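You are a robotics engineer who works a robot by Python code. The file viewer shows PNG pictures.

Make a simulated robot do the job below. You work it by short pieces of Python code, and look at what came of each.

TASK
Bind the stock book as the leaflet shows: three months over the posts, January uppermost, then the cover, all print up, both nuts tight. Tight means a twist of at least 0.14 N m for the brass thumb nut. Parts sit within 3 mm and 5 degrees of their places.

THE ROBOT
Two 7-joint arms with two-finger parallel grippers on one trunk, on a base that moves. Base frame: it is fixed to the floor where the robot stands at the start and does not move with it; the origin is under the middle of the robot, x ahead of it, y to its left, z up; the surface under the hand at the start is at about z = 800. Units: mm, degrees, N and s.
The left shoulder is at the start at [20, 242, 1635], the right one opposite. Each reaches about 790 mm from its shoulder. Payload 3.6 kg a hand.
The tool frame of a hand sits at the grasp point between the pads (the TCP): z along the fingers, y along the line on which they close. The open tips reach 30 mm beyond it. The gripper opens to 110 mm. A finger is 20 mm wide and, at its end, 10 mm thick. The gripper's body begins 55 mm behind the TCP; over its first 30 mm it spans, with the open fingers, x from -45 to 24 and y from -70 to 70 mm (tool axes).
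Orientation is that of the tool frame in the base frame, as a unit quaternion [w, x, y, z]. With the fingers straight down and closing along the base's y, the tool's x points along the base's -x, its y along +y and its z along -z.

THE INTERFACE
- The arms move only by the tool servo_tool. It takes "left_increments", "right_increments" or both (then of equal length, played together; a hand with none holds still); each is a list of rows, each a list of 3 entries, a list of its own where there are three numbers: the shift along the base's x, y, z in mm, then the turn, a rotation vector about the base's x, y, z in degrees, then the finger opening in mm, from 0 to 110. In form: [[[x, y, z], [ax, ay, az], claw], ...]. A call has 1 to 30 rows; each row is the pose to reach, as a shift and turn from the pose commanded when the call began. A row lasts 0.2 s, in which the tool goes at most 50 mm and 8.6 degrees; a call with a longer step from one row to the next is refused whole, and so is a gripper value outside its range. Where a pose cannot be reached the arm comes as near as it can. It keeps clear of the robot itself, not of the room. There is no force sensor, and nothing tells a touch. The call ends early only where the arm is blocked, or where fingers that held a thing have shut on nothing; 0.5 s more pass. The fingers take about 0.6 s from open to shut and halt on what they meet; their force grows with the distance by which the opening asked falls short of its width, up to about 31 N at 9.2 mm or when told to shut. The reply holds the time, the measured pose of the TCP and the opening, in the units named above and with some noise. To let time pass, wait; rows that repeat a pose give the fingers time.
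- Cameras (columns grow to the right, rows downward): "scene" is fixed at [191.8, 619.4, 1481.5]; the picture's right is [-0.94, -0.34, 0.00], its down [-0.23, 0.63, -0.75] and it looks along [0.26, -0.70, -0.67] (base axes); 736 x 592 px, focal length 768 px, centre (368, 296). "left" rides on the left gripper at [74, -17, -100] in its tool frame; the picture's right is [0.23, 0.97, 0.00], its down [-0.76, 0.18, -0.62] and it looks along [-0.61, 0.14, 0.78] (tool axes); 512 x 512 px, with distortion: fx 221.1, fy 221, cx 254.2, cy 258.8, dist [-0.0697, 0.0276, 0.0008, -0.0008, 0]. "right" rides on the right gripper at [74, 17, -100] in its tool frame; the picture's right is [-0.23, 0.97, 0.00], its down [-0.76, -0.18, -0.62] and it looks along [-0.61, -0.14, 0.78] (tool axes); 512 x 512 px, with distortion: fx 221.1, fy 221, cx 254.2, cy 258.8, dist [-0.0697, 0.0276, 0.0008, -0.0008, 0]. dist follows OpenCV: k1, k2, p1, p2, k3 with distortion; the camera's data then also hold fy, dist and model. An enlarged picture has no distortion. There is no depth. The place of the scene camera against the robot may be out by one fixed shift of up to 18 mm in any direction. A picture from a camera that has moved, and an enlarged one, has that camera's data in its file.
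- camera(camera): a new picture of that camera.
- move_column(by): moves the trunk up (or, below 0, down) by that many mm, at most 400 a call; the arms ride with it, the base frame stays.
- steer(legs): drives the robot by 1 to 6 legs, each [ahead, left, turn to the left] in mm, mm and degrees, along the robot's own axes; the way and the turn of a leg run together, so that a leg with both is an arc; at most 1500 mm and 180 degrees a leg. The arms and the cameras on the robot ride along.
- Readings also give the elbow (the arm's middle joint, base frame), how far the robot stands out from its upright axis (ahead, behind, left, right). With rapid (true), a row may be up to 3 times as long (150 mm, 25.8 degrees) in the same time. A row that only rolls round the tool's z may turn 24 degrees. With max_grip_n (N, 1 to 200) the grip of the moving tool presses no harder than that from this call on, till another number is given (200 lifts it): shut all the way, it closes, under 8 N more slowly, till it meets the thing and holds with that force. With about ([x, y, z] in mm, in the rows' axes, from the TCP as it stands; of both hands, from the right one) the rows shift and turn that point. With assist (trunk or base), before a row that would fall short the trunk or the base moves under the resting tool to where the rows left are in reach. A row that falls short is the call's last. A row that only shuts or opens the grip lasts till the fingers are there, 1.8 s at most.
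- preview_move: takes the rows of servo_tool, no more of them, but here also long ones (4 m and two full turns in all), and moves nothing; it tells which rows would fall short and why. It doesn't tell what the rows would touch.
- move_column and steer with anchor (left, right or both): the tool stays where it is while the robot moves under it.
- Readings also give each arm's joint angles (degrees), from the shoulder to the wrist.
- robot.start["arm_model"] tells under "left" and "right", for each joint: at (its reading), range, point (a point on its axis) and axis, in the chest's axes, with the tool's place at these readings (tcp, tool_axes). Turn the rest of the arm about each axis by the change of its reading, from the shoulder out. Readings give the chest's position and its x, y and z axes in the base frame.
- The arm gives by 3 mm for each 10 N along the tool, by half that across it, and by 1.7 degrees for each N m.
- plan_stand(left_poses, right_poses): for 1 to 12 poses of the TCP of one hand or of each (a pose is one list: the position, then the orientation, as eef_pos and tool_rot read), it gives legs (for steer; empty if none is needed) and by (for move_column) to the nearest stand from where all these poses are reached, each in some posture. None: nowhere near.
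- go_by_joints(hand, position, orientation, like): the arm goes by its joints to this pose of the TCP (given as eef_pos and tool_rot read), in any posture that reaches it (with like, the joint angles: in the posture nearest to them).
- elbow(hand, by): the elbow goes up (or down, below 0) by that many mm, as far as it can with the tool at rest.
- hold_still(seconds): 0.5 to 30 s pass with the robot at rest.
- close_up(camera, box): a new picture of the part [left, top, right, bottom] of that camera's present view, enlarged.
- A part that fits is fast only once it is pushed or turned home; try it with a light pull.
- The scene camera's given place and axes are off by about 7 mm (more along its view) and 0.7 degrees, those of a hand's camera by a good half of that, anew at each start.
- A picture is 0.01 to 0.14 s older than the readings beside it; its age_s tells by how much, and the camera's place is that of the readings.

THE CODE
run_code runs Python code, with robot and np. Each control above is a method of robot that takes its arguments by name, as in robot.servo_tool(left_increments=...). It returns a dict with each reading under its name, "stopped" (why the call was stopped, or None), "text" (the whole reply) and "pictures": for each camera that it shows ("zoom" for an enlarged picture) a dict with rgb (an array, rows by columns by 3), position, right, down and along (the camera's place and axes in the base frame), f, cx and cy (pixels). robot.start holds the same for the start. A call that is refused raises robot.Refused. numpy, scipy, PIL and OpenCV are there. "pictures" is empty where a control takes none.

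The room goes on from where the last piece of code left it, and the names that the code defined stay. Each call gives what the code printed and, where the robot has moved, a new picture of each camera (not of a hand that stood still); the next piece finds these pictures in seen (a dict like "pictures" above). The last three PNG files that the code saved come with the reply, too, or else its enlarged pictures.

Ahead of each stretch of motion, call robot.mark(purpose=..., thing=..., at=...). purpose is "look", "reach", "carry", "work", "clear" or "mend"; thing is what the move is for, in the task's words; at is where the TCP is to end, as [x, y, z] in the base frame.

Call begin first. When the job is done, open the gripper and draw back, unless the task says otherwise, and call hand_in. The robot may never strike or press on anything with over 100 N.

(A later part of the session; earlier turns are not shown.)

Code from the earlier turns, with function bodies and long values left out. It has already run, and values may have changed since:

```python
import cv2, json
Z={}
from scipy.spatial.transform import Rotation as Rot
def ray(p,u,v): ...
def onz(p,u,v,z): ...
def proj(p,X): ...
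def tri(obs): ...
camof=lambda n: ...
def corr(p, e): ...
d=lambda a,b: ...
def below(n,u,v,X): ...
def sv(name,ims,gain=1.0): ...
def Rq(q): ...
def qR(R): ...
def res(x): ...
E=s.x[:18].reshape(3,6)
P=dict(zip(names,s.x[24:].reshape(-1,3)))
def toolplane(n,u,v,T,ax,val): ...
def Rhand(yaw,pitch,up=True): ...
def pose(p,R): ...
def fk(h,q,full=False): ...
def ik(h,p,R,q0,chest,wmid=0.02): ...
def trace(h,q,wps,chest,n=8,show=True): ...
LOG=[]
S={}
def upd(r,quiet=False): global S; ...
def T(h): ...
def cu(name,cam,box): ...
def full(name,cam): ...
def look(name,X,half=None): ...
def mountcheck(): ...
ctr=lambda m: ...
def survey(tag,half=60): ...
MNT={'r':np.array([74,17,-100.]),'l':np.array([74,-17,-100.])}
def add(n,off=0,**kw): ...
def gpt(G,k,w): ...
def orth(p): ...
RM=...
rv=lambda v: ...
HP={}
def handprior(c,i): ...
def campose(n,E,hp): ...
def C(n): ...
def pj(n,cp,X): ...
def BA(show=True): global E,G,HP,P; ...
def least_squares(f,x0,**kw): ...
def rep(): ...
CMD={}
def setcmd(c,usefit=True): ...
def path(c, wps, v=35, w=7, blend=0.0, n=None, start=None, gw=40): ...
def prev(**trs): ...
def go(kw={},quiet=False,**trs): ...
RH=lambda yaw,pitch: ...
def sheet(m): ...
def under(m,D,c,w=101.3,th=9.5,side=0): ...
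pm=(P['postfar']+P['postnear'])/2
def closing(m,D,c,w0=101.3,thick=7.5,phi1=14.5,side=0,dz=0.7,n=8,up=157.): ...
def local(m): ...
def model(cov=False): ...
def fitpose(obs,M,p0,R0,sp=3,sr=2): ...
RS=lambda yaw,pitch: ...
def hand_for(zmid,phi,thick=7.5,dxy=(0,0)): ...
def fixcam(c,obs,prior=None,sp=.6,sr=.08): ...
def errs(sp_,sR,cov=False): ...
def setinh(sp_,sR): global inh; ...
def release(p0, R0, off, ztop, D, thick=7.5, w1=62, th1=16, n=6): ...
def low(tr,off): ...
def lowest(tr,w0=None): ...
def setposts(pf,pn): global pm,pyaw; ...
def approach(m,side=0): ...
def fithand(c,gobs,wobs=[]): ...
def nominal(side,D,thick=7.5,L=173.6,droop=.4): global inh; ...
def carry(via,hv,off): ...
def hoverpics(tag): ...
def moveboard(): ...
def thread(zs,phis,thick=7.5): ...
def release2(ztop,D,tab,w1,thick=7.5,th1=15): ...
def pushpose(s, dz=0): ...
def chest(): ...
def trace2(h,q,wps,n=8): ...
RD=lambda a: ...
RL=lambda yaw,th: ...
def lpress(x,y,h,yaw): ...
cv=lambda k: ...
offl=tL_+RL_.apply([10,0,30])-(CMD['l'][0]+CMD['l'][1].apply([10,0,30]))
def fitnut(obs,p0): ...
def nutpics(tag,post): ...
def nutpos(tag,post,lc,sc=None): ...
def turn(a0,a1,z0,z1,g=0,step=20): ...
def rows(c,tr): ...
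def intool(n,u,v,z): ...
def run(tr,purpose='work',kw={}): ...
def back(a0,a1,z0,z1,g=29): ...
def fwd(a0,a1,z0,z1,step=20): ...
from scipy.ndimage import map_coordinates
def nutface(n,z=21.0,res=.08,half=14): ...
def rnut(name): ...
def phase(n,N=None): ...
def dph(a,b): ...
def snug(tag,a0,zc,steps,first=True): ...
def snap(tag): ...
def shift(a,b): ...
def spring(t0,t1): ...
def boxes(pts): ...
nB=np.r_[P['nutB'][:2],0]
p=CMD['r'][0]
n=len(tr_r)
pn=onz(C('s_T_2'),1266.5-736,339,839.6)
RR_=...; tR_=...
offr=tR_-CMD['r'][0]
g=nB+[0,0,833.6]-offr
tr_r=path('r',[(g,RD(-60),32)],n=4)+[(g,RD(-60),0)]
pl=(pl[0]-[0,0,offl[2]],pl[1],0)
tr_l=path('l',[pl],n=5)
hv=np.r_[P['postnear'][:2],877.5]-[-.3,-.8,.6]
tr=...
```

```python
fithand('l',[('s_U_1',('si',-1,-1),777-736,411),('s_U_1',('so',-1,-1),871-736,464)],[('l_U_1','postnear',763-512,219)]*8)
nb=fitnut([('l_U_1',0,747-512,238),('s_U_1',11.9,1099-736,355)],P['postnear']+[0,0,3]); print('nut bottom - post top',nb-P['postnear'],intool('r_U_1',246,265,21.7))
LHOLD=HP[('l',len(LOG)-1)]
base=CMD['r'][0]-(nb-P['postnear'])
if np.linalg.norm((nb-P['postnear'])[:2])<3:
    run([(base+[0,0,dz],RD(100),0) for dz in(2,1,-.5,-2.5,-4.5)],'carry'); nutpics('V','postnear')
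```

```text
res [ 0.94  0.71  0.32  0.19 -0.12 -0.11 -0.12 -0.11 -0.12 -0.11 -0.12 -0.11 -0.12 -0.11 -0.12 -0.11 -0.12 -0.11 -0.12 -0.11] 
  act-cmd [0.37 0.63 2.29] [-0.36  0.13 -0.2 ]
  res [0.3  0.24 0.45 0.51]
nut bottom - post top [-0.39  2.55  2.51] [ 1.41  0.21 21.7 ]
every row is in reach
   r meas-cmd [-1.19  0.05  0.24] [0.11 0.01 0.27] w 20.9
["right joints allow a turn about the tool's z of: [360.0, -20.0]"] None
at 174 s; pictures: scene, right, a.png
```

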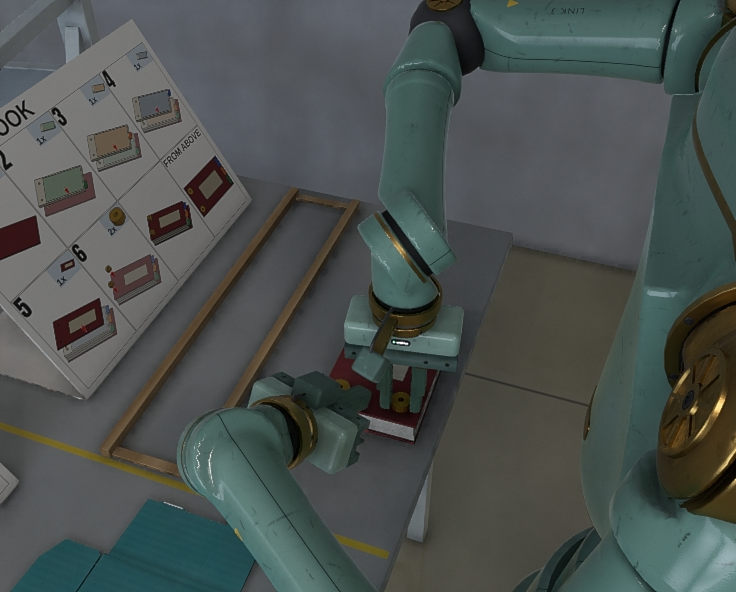

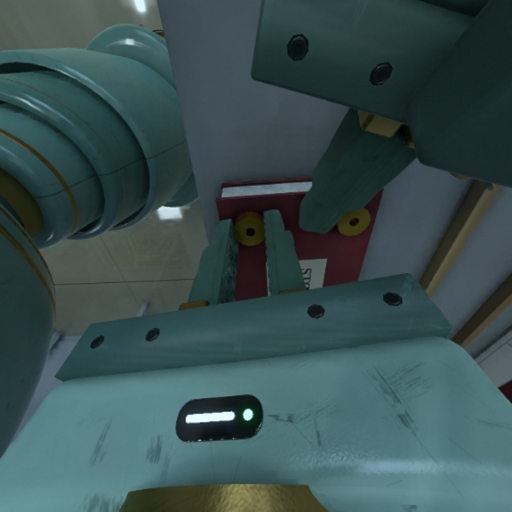

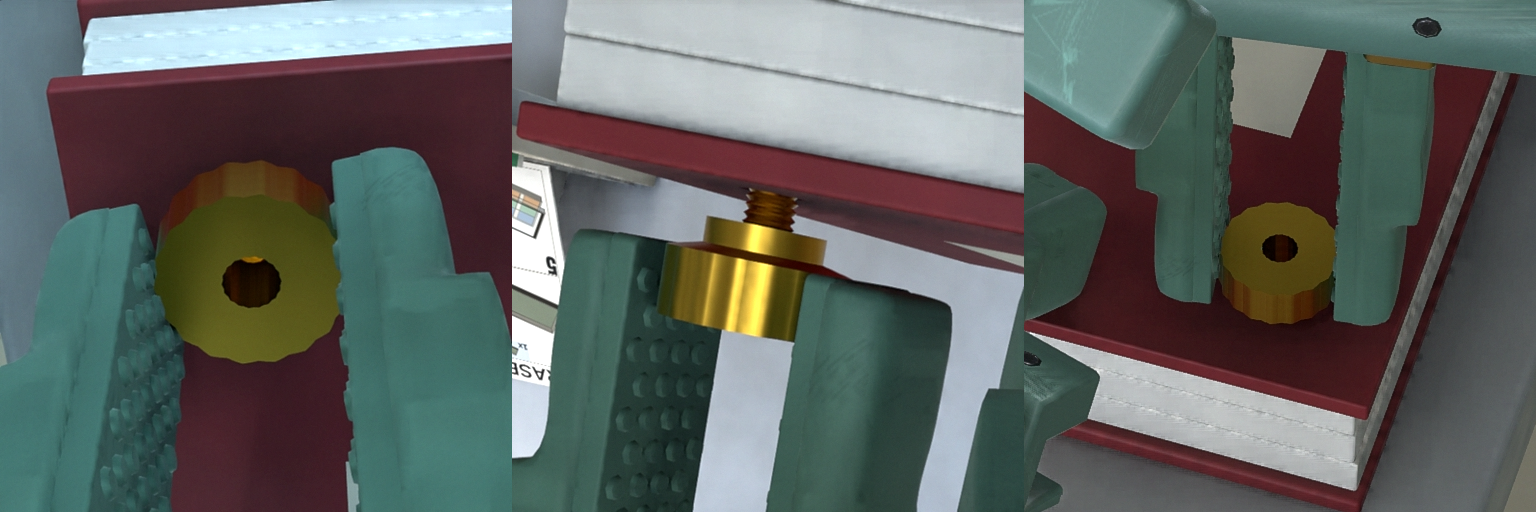

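```python
x=nutpos('V','postnear',(766.5,228),(1280,248))
ecc=np.array([1.4,.2,0]); base=base+RD(100).apply(ecc)-np.r_[(x-P['postnear'])[:2],0]*.5
tr=[(p-R.apply(ecc),R,g) for p,R,g in turn(100,-230,-4.8,-6.0)]
run(tr); look('l_W_a',P['postnear'],43)
run(back(-230,108,-6.0,-5.5)); look('l_W_b',P['postnear'],43); rnut('r_W_0'); print(phase('r_W_0',18))
sv('b.png',['l_W_a','l_W_b','r_W_0'],1.6)
```

```text
res [-0.05 -0.04 -0.07 -0.08]
nut bottom - post top [ 0.17 -0.76 -3.94] cmd [ 0.   0.  -4.5]
every row is in reach
   r meas-cmd [-0.38 -0.29  0.5 ] [-0.03 -0.04  0.05] w 20.9
["right joints allow a turn about the tool's z of: [30.0, -360.0]"] None
every row is in reach
   r meas-cmd [-1.35 -0.91 -0.32] [-0.1  -0.1   0.22] w 28.9
["right joints allow a turn about the tool's z of: [360.0, -20.0]"] None
((18, 2.08, 17.2), array([ 0.7 , -0.05]))
at 182 s; pictures: scene, right, b.png
```

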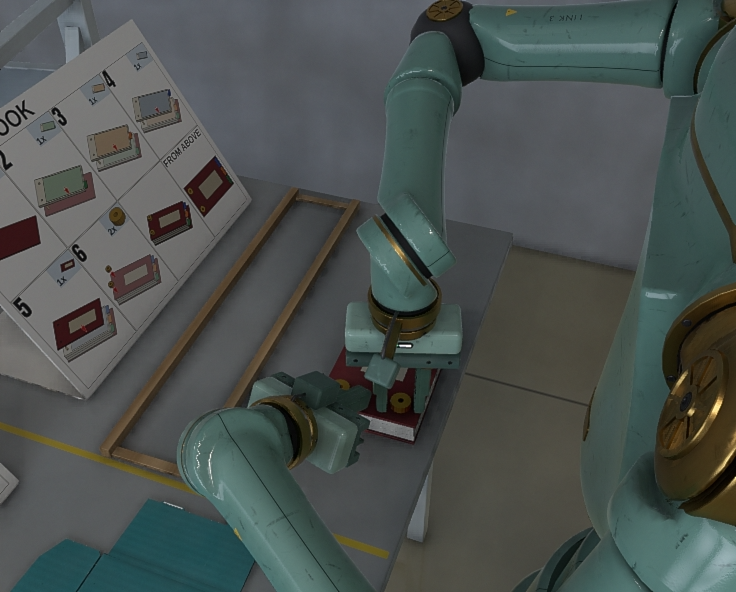

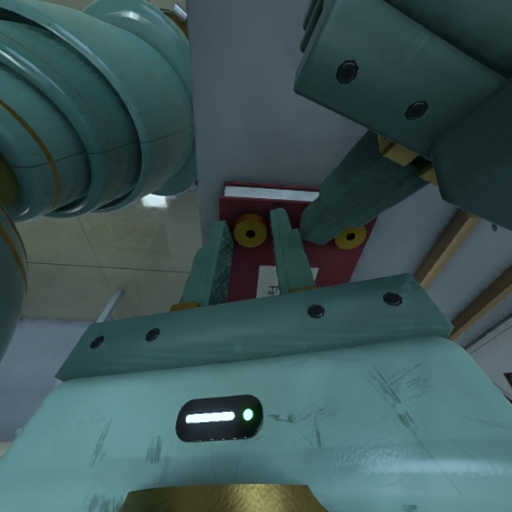

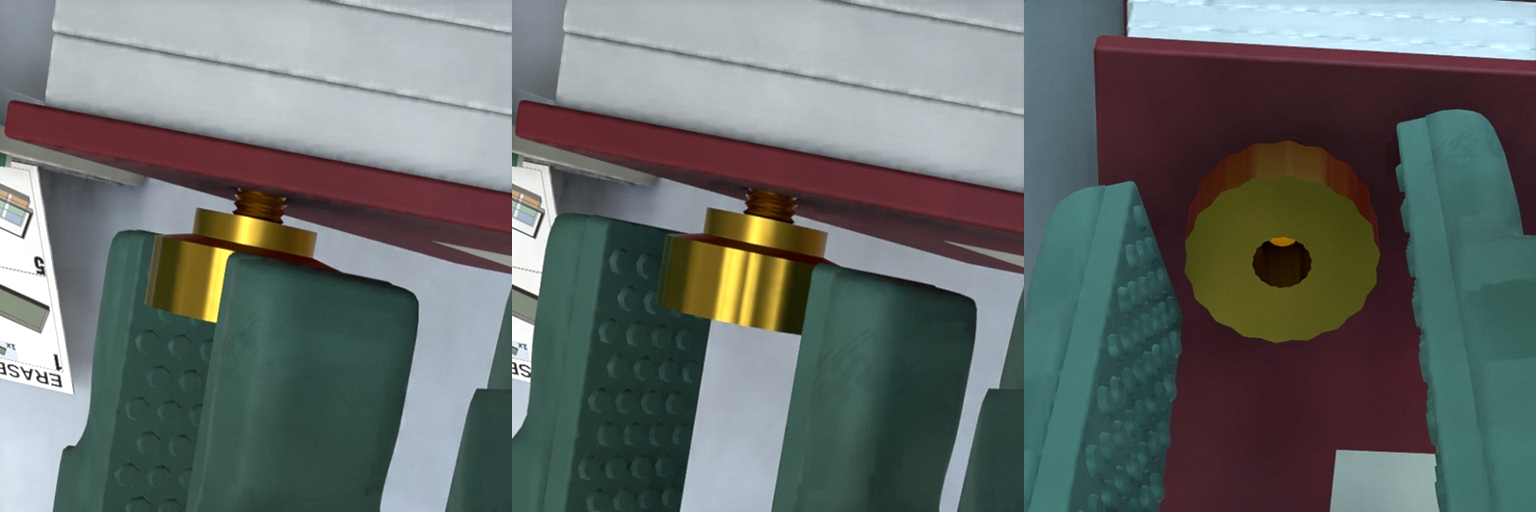

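```python
z=-5.5; ph0=phase('r_W_0',18)[0][2]
for k in range(3):
    run(fwd(108,-237,z,z-1.0)); rnut(f'r_X_{k}'); ph=phase(f'r_X_{k}',18); look(f'l_X_{k}',P['postnear'],43); print('stroke',k,ph,'change',round(dph(ph[0][2],ph0),1),S['right_joint angles'])
    if abs(dph(ph[0][2],ph0))>2.5: break
    run(back(-237,108,z-1.0,z-.9)); z-=.9; rnut(f'r_Y_{k}'); ph=phase(f'r_Y_{k}',18); ph0=ph[0][2]; print('  open',ph)
nutpics('Y','postnear'); sv('b.png',[f'l_X_{i}' for i in range(k+1)],1.6)
```

```text
every row is in reach
   r meas-cmd [-0.56 -0.41 -0.43] [0.18 0.15 0.28] w 21.0
["right joints allow a turn about the tool's z of: [20.0, -360.0]"] None
stroke 0 ((18, 1.14, 16.9), array([0.91, 0.06])) change -0.3 [125.5, -11.5, -136.2, 110.9, 116.1, -40.6, 170.1]
every row is in reach
   r meas-cmd [ 0.38 -0.62 -0.16] [-0.17 -0.17  0.32] w 28.8
["right joints allow a turn about the tool's z of: [360.0, -20.0]"] None
  open ((18, 2.07, 2.6), array([ 1.14, -0.23]))
every row is in reach
   r meas-cmd [-0.47 -0.45 -0.61] [ 0.21 -0.    0.21] w 20.7
["right joints allow a turn about the tool's z of: [20.0, -360.0]"] None
stroke 1 ((18, 1.94, 3.2), array([0.99, 0.06])) change 0.6 [124.5, -10.5, -135.3, 110.8, 115.0, -42.4, 171.4]
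every row is in reach
   r meas-cmd [-0.51  0.21 -1.17] [-0.02  0.07  0.26] w 28.7
["right joints allow a turn about the tool's z of: [360.0, -20.0]"] None
  open ((18, 2.08, 7.4), array([ 0.86, -0.2 ]))
every row is in reach
   r meas-cmd [-0.37 -1.09 -0.94] [-0.07  0.02  0.23] w 20.5
["right joints allow a turn about the tool's z of: [20.0, -360.0]"] None
stroke 2 ((18, 2.68, 7.4), array([1.01, 0.03])) change 0.0 [123.7, -10.3, -135.2, 110.5, 114.6, -43.2, 171.8]
every row is in reach
   r meas-cmd [ 0.1  -0.73 -0.47] [ 0.15 -0.21  0.45] w 28.6
["right joints allow a turn about the tool's z of: [360.0, -20.0]"] None
  open ((18, 2.51, 11.8), array([-0.2, -1.1]))
at 209 s; pictures: scene, a.png, b.png
```

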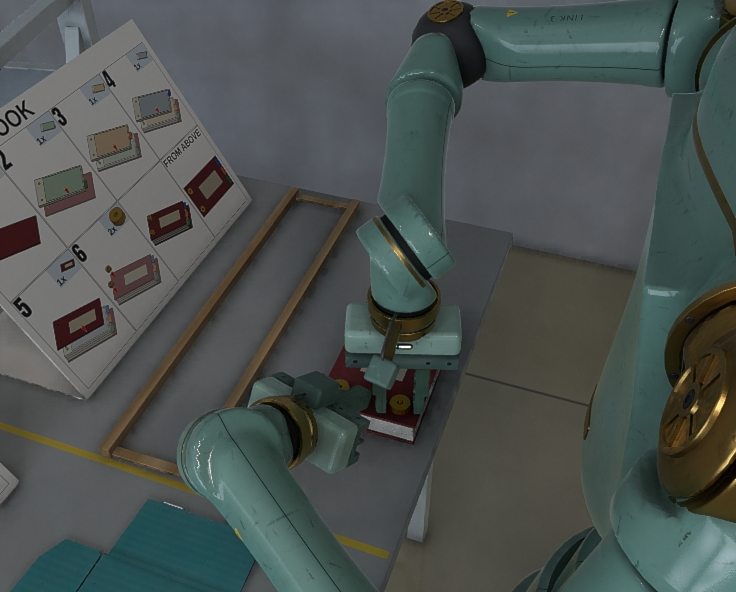

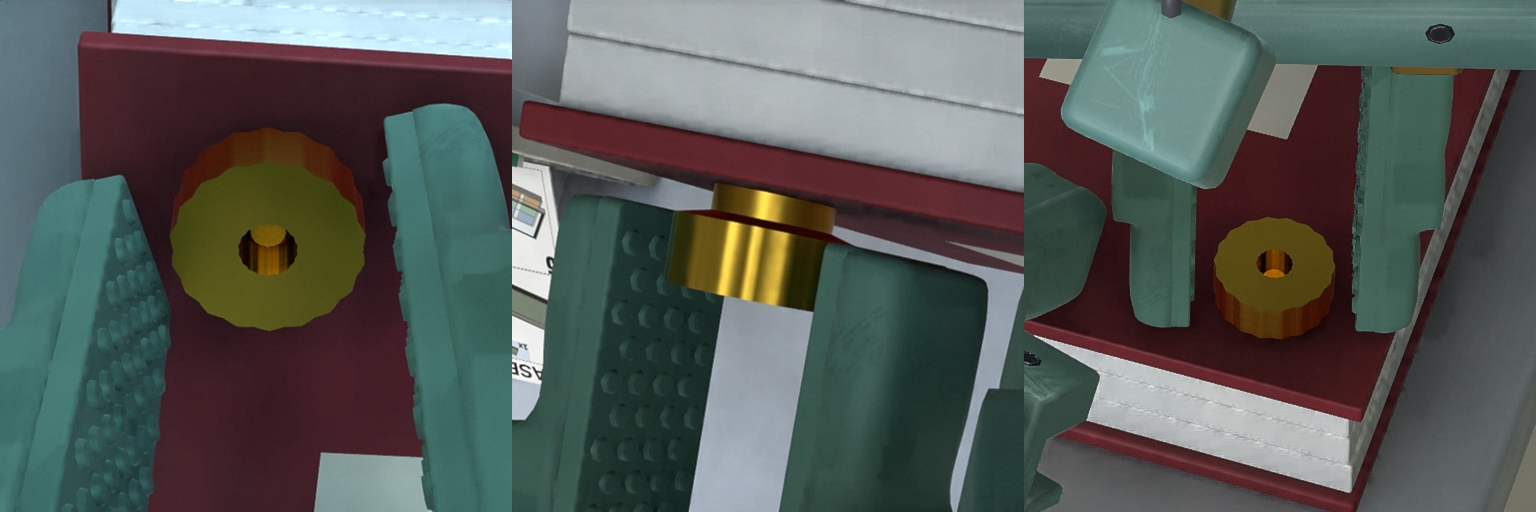

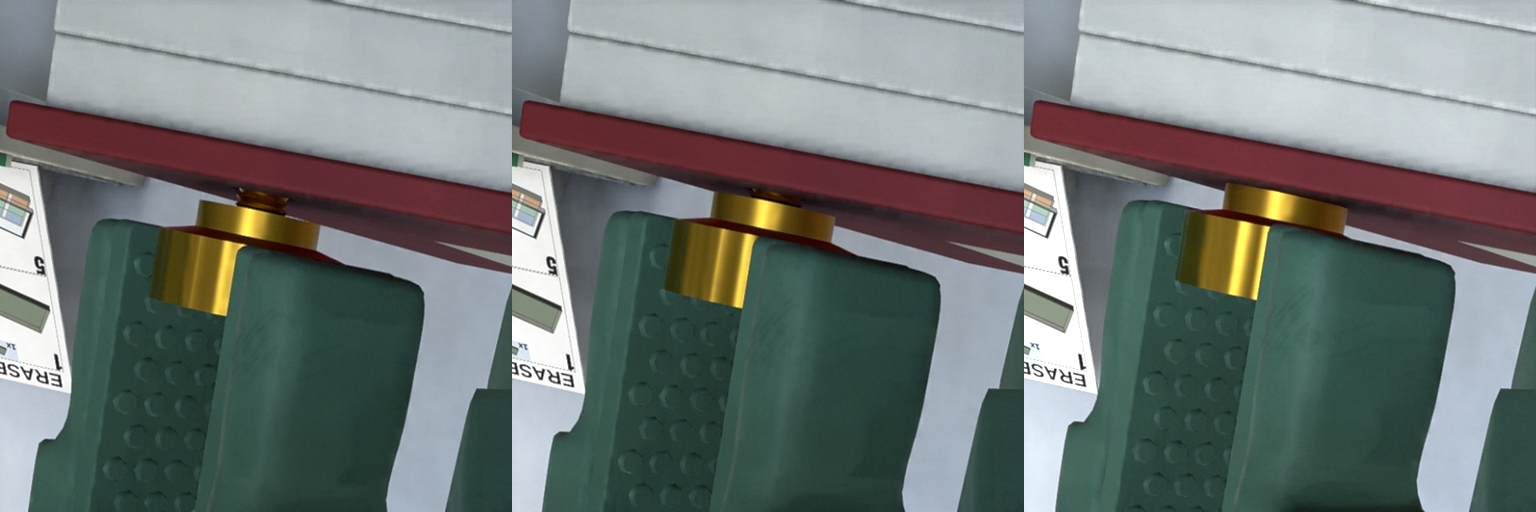

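```python
base=base+[.4,0,0]; zc=-8.2; a=108; p0=ph0
def lag(): R=Rot.from_matrix(handprior('r',len(LOG)-1)[1]); return np.degrees((R*CMD['r'][1].inv()).as_rotvec())[2]
for i,da in enumerate([130,47,33,33,33,33,26]):
    run(fwd(a,a-da,zc,zc,step=17) if i==0 else turn(a,a-da,zc,zc,step=12)); a-=da
    rnut(f'r_Z_{i}'); ph=phase(f'r_Z_{i}',18); dd=dph(ph[0][2],p0); p0=ph[0][2]; print('at',a,ph,'change',round(dd,1),'lag',round(lag(),2))
    if abs(dd)>2.5 or lag()>.75: break
nutpics('Z','postnear')
```

```text
every row is in reach
   r meas-cmd [-2.05 -0.85 -0.23] [-0.01  0.2   0.2 ] w 20.6
["right joints allow a turn about the tool's z of: [240.0, -150.0]"] None
at -22 ((18, 1.94, 11.9), array([-0.06, -1.56])) change 0.1 lag 0.2
every row is in reach
   r meas-cmd [-0.99 -0.28 -0.83] [0.22 0.06 0.43] w 20.6
["right joints allow a turn about the tool's z of: [190.0, -190.0]"] None
at -69 ((18, 0.98, 9.4), array([-0.  , -1.64])) change -2.5 lag 0.43
every row is in reach
   r meas-cmd [-0.72 -0.49 -1.32] [ 0.28 -0.01  0.42] w 20.6
["right joints allow a turn about the tool's z of: [160.0, -230.0]"] None
at -102 ((18, 2.9, 11.3), array([ 0.02, -1.51])) change 1.9 lag 0.42
every row is in reach
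   r meas-cmd [-0.21 -0.46 -1.6 ] [ 0.22 -0.1   0.11] w 20.6
["right joints allow a turn about the tool's z of: [120.0, -260.0]"] None
at -135 ((18, 3.67, 13.2), array([-0.43, -1.04])) change 1.9 lag 0.11
every row is in reach
   r meas-cmd [ 0.82 -0.07 -0.62] [ 0.05 -0.1   0.35] w 20.4
["right joints allow a turn about the tool's z of: [90.0, -290.0]"] None
at -168 ((18, 2.06, 14.1), array([-0.99, -1.02])) change 0.9 lag 0.35
every row is in reach
   r meas-cmd [ 0.02 -0.39 -0.7 ] [ 0.05 -0.18  0.25] w 20.3
["right joints allow a turn about the tool's z of: [60.0, -330.0]"] None
at -201 ((18, 1.45, 10.3), array([-0.45, -1.59])) change -3.8 lag 0.25
at 218 s; pictures: scene, right, a.png
```

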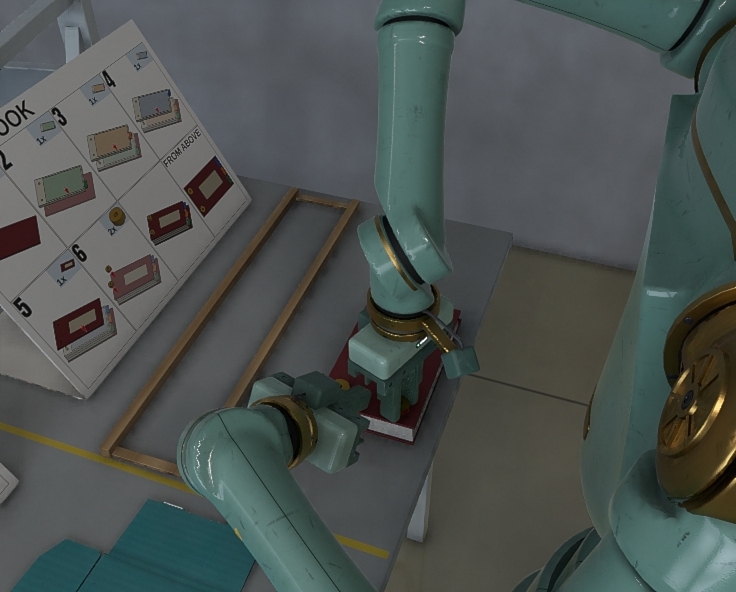

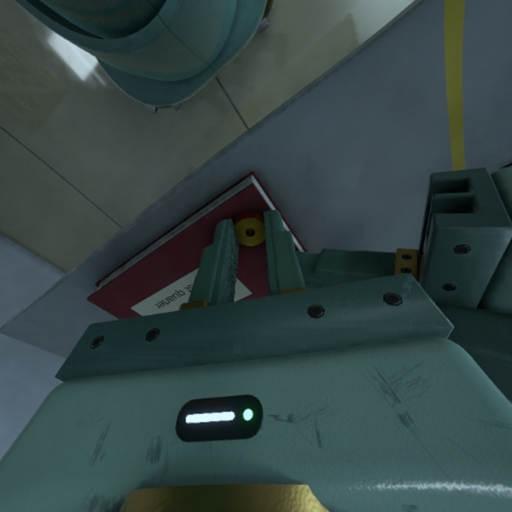

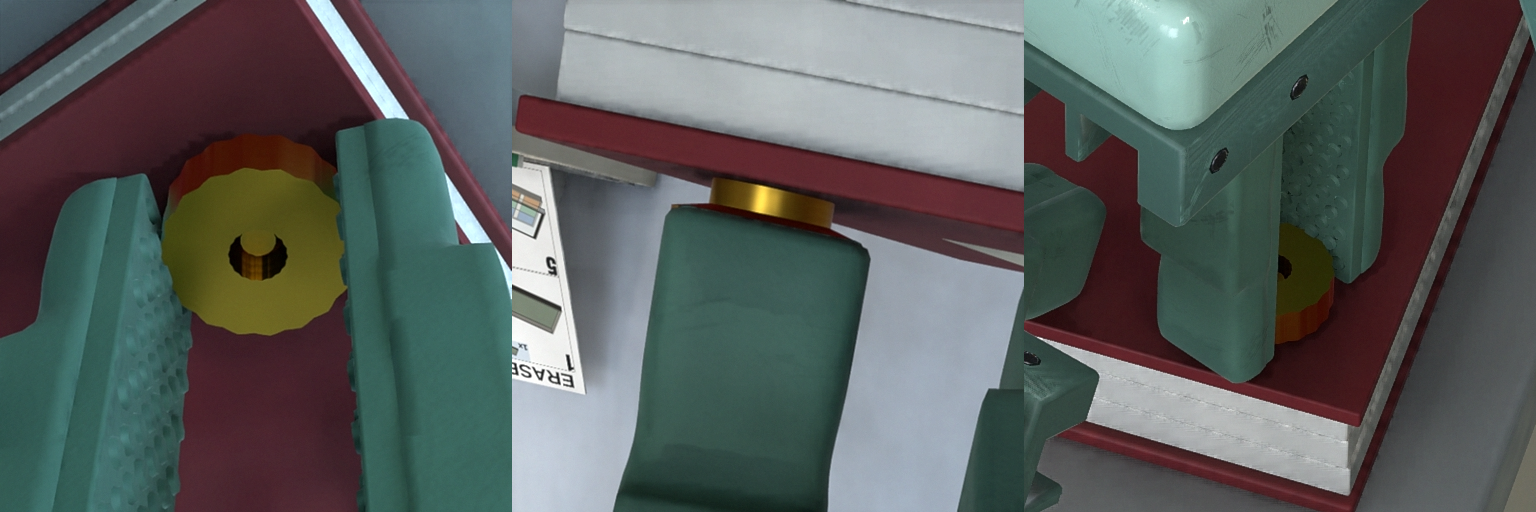

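```python
def phase(n,N=18):
    im=nutface(n,22.5).astype(float); ye=(np.minimum(im[...,0],im[...,1])-im[...,2])/(im.sum(-1)+10); ye=cv2.GaussianBlur(ye,(0,0),1.0)
    th=np.radians(np.arange(120,240,.5)); rr=np.arange(105,165,.25); c=np.array([175.,175.])
    for it in range(4):
        v=map_coordinates(ye,[c[1]+np.outer(np.sin(th),rr),c[0]+np.outer(np.cos(th),rr)],order=1); gr=np.clip(-np.gradient(v,axis=1),0,None)**4; r=(gr*rr).sum(1)/gr.sum(1)
        if it<3: c=c+np.linalg.lstsq(np.c_[np.cos(th),np.sin(th)],r-135.5,rcond=None)[0]
    A=np.c_[np.cos(N*th),np.sin(N*th),np.ones_like(th),np.cos(th),np.sin(th)]; k=np.linalg.lstsq(A,r,rcond=None)[0]
    return (round(float((A@k-r).std()),2),round(float(np.hypot(k[0],k[1])),2),round(float(np.degrees(np.arctan2(k[1],k[0]))/N%(360/N)),1)),((c-175)*.08).round(2)
for n in ['r_Q_0','r_Q_s0','r_Q_s1','r_Q_s2','r_R_s0','r_S_2','r_S_3','r_Y_2']+[f'r_Z_{i}' for i in range(6)]: print(n,phase(n))
sv('b.png',[nutface(n,22.5) for n in('r_Y_2','r_Z_2','r_Z_4','r_Z_5')],1.8)
```

```text
r_Q_0 ((0.22, 2.08, 12.7), array([-0.59,  0.05]))
r_Q_s0 ((0.53, 2.05, 13.3), array([-1.01, -0.12]))
r_Q_s1 ((0.69, 1.98, 14.2), array([-0.1, -0.2]))
r_Q_s2 ((0.89, 2.09, 12.2), array([-0.01, -0.06]))
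r_R_s0 ((0.65, 2.07, 7.2), array([-0.06, -0.01]))
r_S_2 ((0.49, 2.05, 15.1), array([-0.25, -0.04]))
r_S_3 ((0.22, 2.1, 14.3), array([-0.33, -0.01]))
r_Y_2 ((0.26, 2.07, 12.4), array([ 0.65, -0.35]))
r_Z_0 ((0.9, 2.22, 12.3), array([ 0.52, -0.14]))
r_Z_1 ((1.66, 2.0, 7.0), array([ 0.7 , -0.07]))
r_Z_2 ((0.99, 2.34, 12.1), array([ 0.55, -0.13]))
r_Z_3 ((1.1, 2.36, 12.3), array([ 0.52, -0.1 ]))
r_Z_4 ((1.49, 2.25, 8.5), array([ 0.91, -0.06]))
r_Z_5 ((1.65, 2.01, 7.0), array([ 0.7 , -0.07]))
at 218 s; pictures: b.png
```

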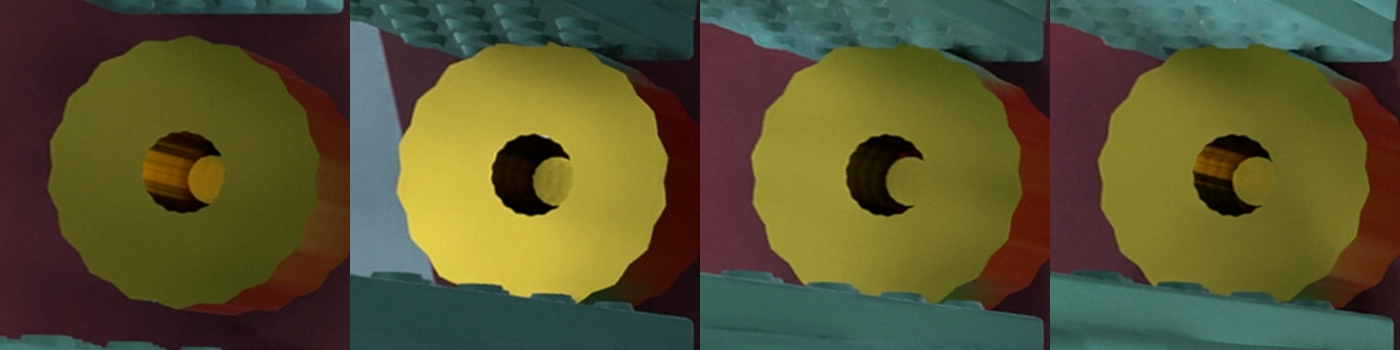

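```python
p0=7.0
for i,da in enumerate([10,8,8,8]):
    run(turn(a,a-da,zc,zc,step=10)); a-=da
    rnut(f'r_ZZ_{i}'); ph=phase(f'r_ZZ_{i}'); dd=dph(ph[0][2],p0); p0=ph[0][2]; print('at',a,ph,'change',round(dd,1),'lag',round(lag(),2),S['right_joint angles'])
    if lag()>.75: break
```

```text
every row is in reach
   r meas-cmd [-0.43 -0.14 -1.37] [ 0.07 -0.01  0.44] w 20.3
["right joints allow a turn about the tool's z of: [50.0, -340.0]"] None
at -211 ((1.63, 1.97, 6.9), array([ 0.68, -0.08])) change -0.1 lag 0.44 [120.2, -6.9, -131.8, 110.6, 111.7, -49.4, 149.0]
every row is in reach
   r meas-cmd [ 0.16 -0.11 -1.  ] [ 0.06 -0.03  0.49] w 20.3
["right joints allow a turn about the tool's z of: [40.0, -340.0]"] None
at -219 ((1.63, 1.98, 6.8), array([ 0.65, -0.08])) change -0.1 lag 0.49 [121.2, -7.8, -132.7, 110.5, 112.4, -47.6, 156.2]
every row is in reach
   r meas-cmd [-0.08 -0.34 -1.37] [ 0.15 -0.    0.48] w 20.3
["right joints allow a turn about the tool's z of: [30.0, -350.0]"] None
at -227 ((1.64, 2.03, 6.6), array([ 0.65, -0.09])) change -0.2 lag 0.48 [122.3, -8.7, -133.6, 110.5, 113.3, -45.9, 163.1]
every row is in reach
   r meas-cmd [-0.13 -0.15 -0.91] [ 0.12 -0.01  0.21] w 20.3
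["right joints allow a turn about the tool's z of: [20.0, -360.0]"] None
at -235 ((1.7, 1.94, 6.6), array([ 0.65, -0.08])) change 0.0 lag 0.21 [123.4, -9.8, -134.7, 110.6, 114.1, -43.9, 170.3]
at 221 s; pictures: scene, right, 744_zoom.png, 748_zoom.png, 752_zoom.png
```

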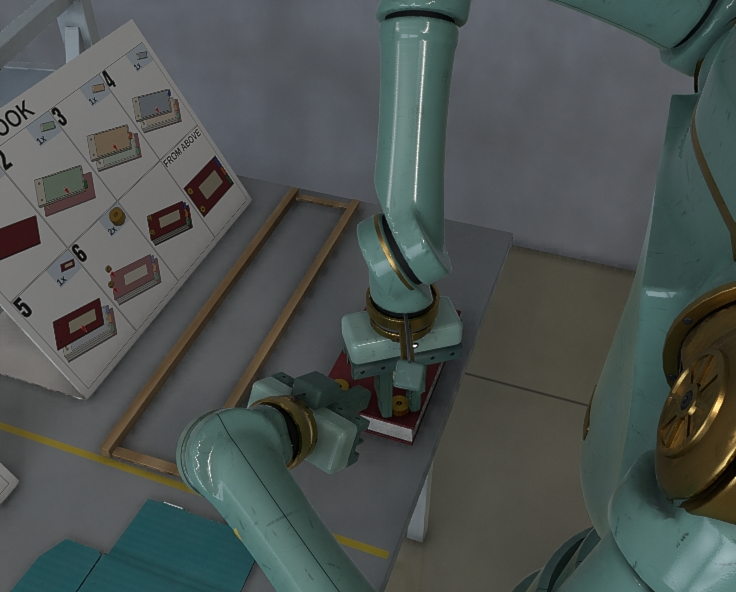

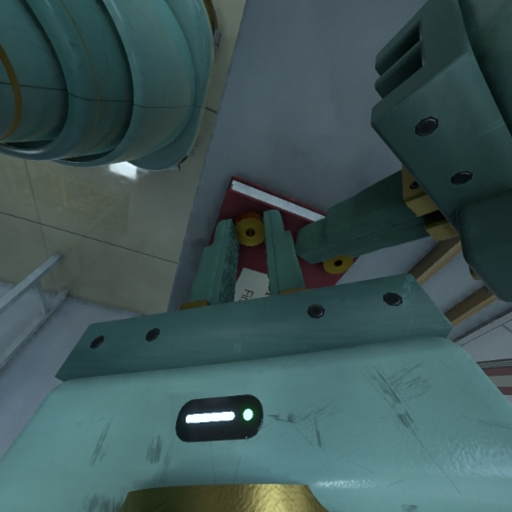

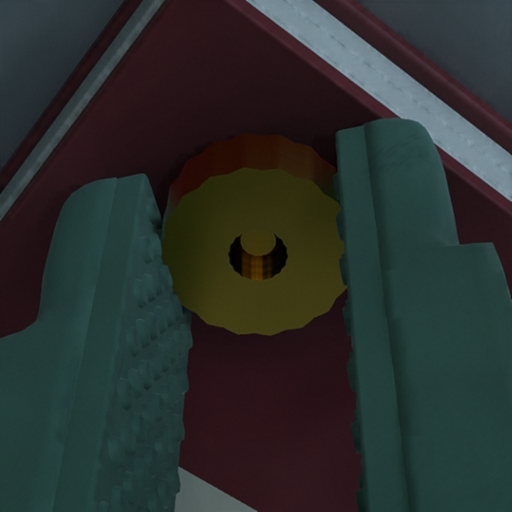

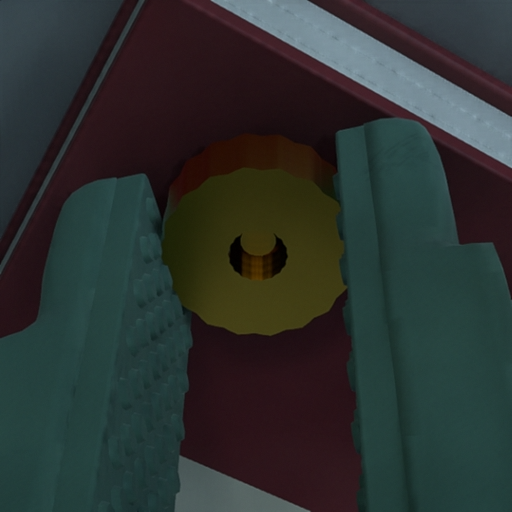

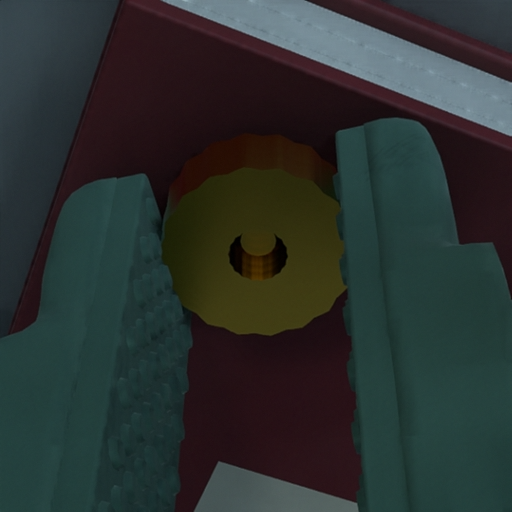

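```python
print(S['left_eef_pos'],CMD['l'][0],S['left_tool_rot'],S['chest position'])
look('s_AA_1',pm+[0,-20,-10],75); look('l_AA_1',P['postnear'],43); look('l_AA_2',[400,120,835],43)
sv('a.png',['l_Y_1','l_AA_1','l_AA_2'],1.6); sv('b.png',['s_AA_1'],1.4)
o=MNT['r']+RM['r']@E[1,:3]; M=RM['r']@rv(E[1,3:])
def tl(n,u,v,z=34.4): p=Z[n]; dd=M@[(u-p['cx'])/p['f'],(v-p['cy'])/p['f'],1]; return (o+dd*(z-o[2])/dd[2])
for n,aa,uv1,uv2 in[('r_Z_1',-201,(297,0),(385,119)),('r_ZZ_1',-219,(226,0),(512,238)),('r_ZZ_2',-227,(181,0),(512,192)),('r_ZZ_3',-235,(136,3),(512,150))]:
    v=RD(aa).apply(tl(n,*uv2)-tl(n,*uv1)); print(n,np.degrees(np.arctan2(v[1],v[0])))
```

```text
[394.2, 142.9, 853.9] [394.43 143.27 852.5 ] [0.305, 0.686, 0.525, -0.4] [56.7, 99.3, 1175.3]
r_Z_1 1.9758809013127279
r_ZZ_1 -3.244042387000321
r_ZZ_2 -1.6322725449707574
r_ZZ_3 -0.6339528242142194
at 221 s; pictures: a.png, b.png
```

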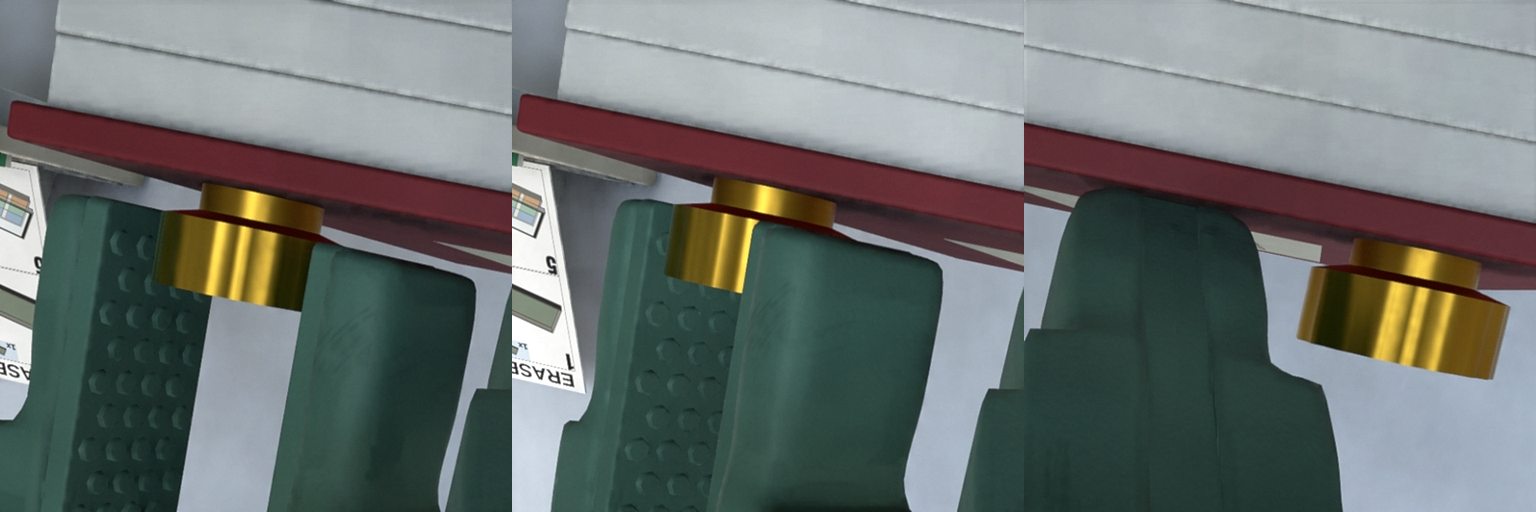

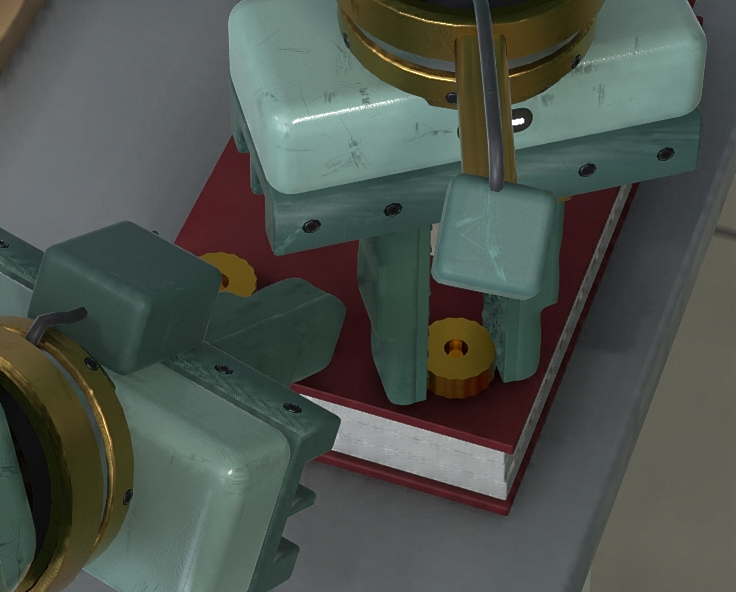

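```python
print('cover corner',onz(C('s_AA_1'),513,446,831.0),'board',onz(C('s_AA_1'),508,506,803.2))
BOX=[[u-20,v-20,u+20,v+20] for u,v in[(205,150),(240,188),(345,272)]]
full('r_AB0_f','right')
run([(CMD['r'][0],CMD['r'][1],29)]); full('r_AB1_f','right')
print('spring-back',np.degrees(Rot.from_matrix(orth(Z['r_AB1_f'])@orth(Z['r_AB0_f']).T).as_rotvec()),S['right_joint angles'])
run(turn(a,-60,zc,zc,g=29,step=22)); a=-60; rnut('r_AB_0'); print(phase('r_AB_0')); nutpics('AB','postnear')
```

```text
cover corner [324.57 134.16 831.  ] board [325.29 133.22 803.2 ]
every row is in reach
   r meas-cmd [-0.13 -0.11  1.  ] [ 0.11 -0.01  0.22] w 29.2
["right joints allow a turn about the tool's z of: [20.0, -360.0]"] None
spring-back [-0.03  0.02  0.02] [123.6, -9.7, -134.5, 110.8, 114.4, -44.0, 170.3]
every row is in reach
   r meas-cmd [-0.22 -0.02  0.22] [-0.28  0.18  0.24] w 29.2
["right joints allow a turn about the tool's z of: [200.0, -190.0]"] None
((0.47, 2.02, 1.2), array([ 0.08, -0.54]))
at 224 s; pictures: scene, right, a.png
```

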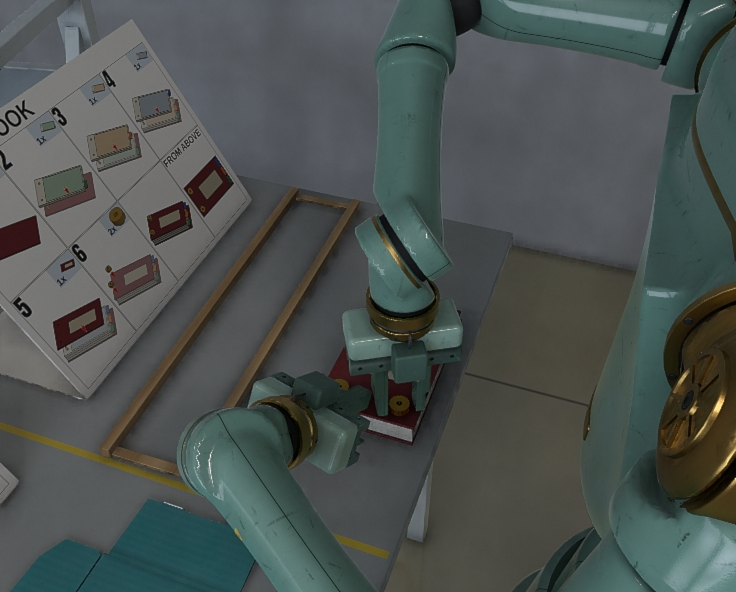

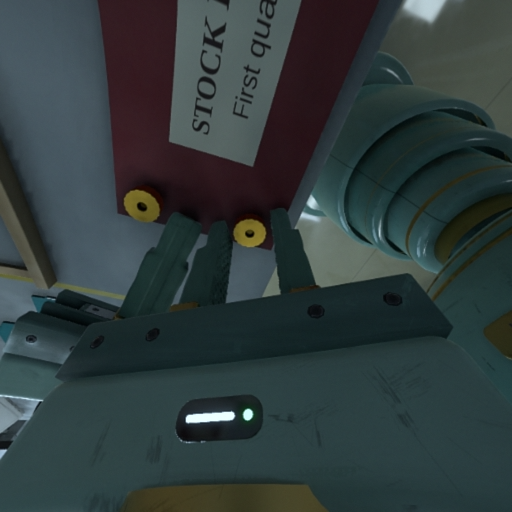

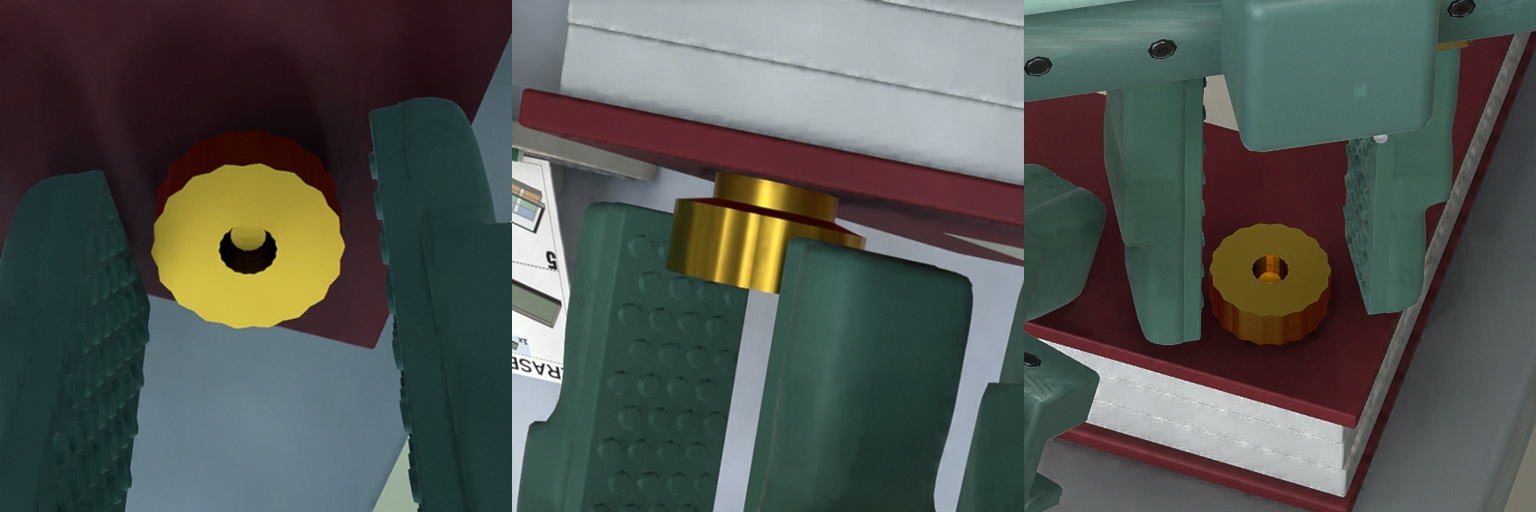

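```python
look('s_AC_1',[330,105,815],50); look('s_AC_2',[335,-60,815],50); look('l_AC_1',[328,130,816],43); look('l_AC_2',[433,133,816],43); look('l_AC_3',[415,117,836],43)
sv('a.png',['l_AC_1','l_AC_2','l_AC_3'],1.6); sv('b.png',['s_AC_1','s_AC_2'],1.5)
cu('r_AC_1','right',[90,0,400,290]); sv('c.png',['r_AC_1'],1.7)
```

```text
at 224 s; pictures: a.png, b.png, c.png
```

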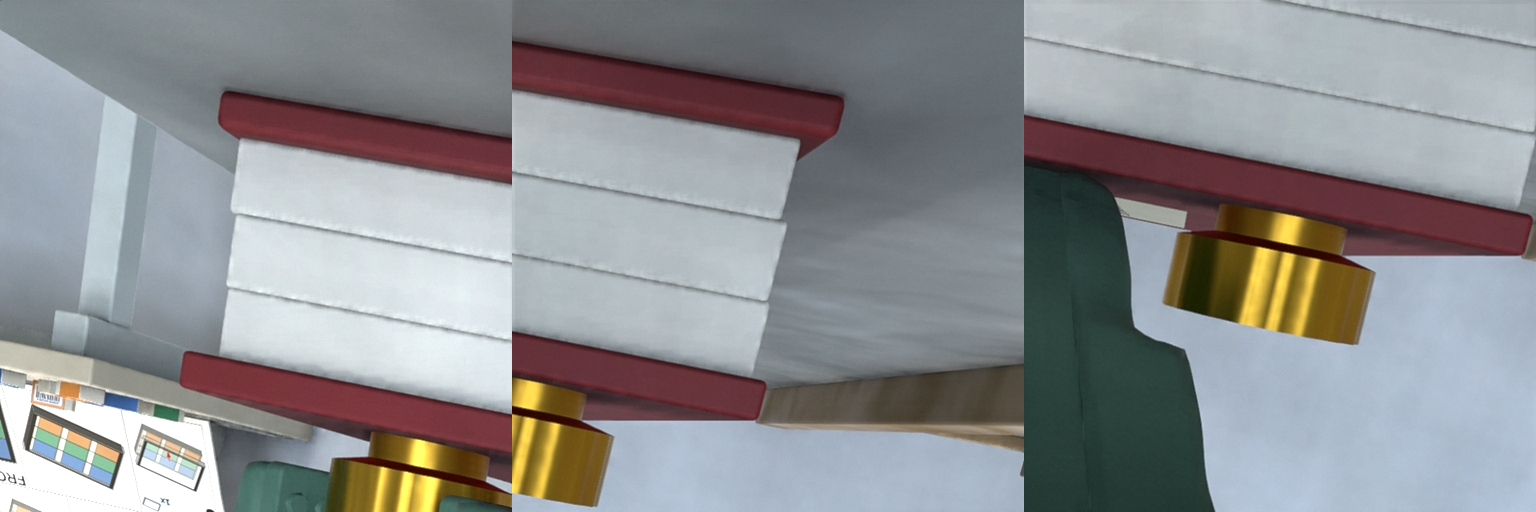

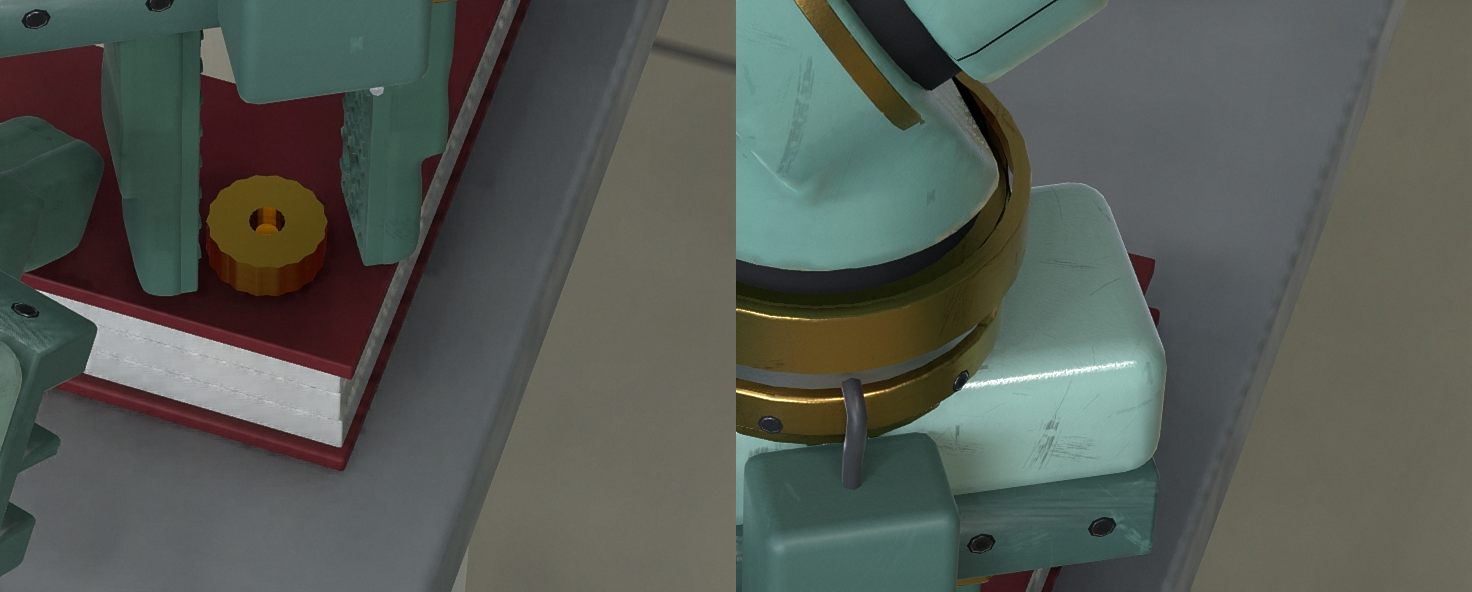

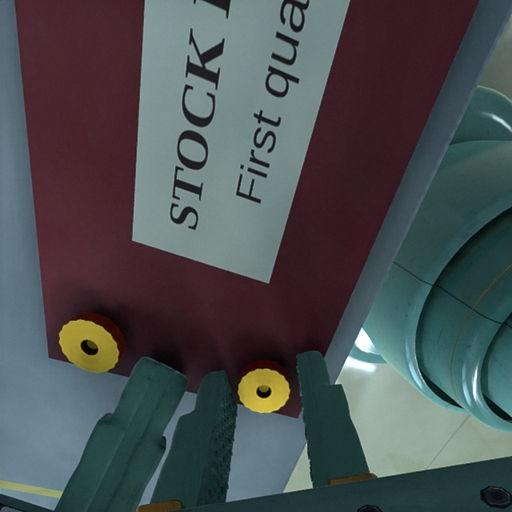

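```python
c2=onz(C('s_AC_1'),353,368,831.0); c3=onz(C('s_AC_2'),1155-736,260,831.0); b2=onz(C('s_AC_1'),345,459,803.5); b3=onz(C('s_AC_2'),1160-736,310,803.5); b3b=onz(C('s_AC_1'),527,0,803.5)
ang=lambda v:np.degrees(np.arctan2(v[1],v[0]))
print(c2,c3,ang(c2-c3),b2,b3,ang(b2-b3),ang(b2-b3b))
print('nut',onz(C('s_AC_1'),267,220.5,843),'post',onz(C('s_AC_1'),266.5,231,839.6))
print('before',P['b_nearL'],P['b_nearR'])
for s_ in LOG[-16:]: print(s_['t'],s_['right_eef_pos'],s_['right_gripper_width'],s_['left_eef_pos'])
```

```text
[324.26 134.36 831.  ] [324.7  -58.36 831.  ] 90.13162300763979 [324.9 134.  803.5] [325.23 -72.5  803.5 ] 90.09131378939418 90.12799425237328
nut [346.74 116.77 843.  ] post [346.87 116.43 839.6 ]
before [322.91 132.74 803.13] [327.61 -74.21 803.3 ]
195.6 [345.2, 115.9, 866.5] 20.7 [393.8, 142.7, 854.1]
199.9 [345.9, 116.7, 865.4] 28.7 [394.0, 142.9, 854.1]
204.5 [345.1, 115.6, 865.2] 20.5 [394.0, 142.7, 854.1]
209.2 [345.2, 115.4, 865.6] 28.6 [393.9, 142.9, 854.1]
211.8 [344.5, 115.8, 866.0] 20.6 [393.8, 143.0, 854.1]
213.1 [345.0, 115.7, 865.9] 20.6 [394.0, 142.7, 854.0]
214.2 [345.4, 115.9, 865.0] 20.6 [394.0, 142.8, 854.0]
215.8 [345.8, 115.7, 865.0] 20.6 [394.0, 142.8, 854.0]
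217.0 [346.8, 116.0, 865.7] 20.4 [394.2, 142.9, 853.9]
218.1 [345.6, 115.8, 865.0] 20.3 [394.0, 142.7, 853.9]
218.9 [345.7, 115.9, 865.0] 20.3 [394.0, 142.8, 853.9]
219.7 [346.0, 116.0, 864.9] 20.3 [394.2, 142.9, 853.9]
220.7 [346.0, 116.0, 864.9] 20.3 [394.2, 142.9, 853.9]
221.4 [346.0, 115.9, 864.9] 20.3 [394.2, 142.9, 853.9]
222.0 [346.1, 115.8, 866.8] 29.2 [393.9, 142.8, 853.8]
224.4 [346.3, 115.7, 866.7] 29.2 [393.9, 142.8, 853.9]
at 224 s; pictures: none, as the robot has not moved
```

```python
base=base+[.3,.5,0]; zc=-9.0; p0=1.2
for i,da in enumerate([27,27,27,27,27]):
    run(fwd(a,a-da,zc,zc,step=10) if i==0 else turn(a,a-da,zc,zc,step=10)); a-=da
    rnut(f'r_AD_s{i}'); ph=phase(f'r_AD_s{i}'); dd=dph(ph[0][2],p0); p0=ph[0][2]; print('at',a,ph,'change',round(dd,1),'lag',round(lag(),2),S['right_joint angles'])
    if lag()>.7 or (abs(dd)>4 and i>0): break
nutpics('AD','postnear')
```

```text
every row is in reach
   r meas-cmd [-0.57 -1.46  0.87] [0.14 0.25 0.42] w 20.6
["right joints allow a turn about the tool's z of: [170.0, -210.0]"] None
at -87 ((1.99, 1.51, 0.2), array([0.12, 0.15])) change -1.0 lag 0.42 [106.6, 3.1, -119.1, 110.6, 106.9, -71.0, 32.5]
every row is in reach
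   r meas-cmd [-0.48  0.51  0.7 ] [-0.05  0.09  0.45] w 20.6
["right joints allow a turn about the tool's z of: [140.0, -240.0]"] None
at -114 ((1.55, 1.59, 4.9), array([0.85, 0.04])) change 4.7 lag 0.45 [109.1, 1.2, -121.4, 110.2, 107.8, -67.4, 58.3]
at 228 s; pictures: scene, right, a.png
```

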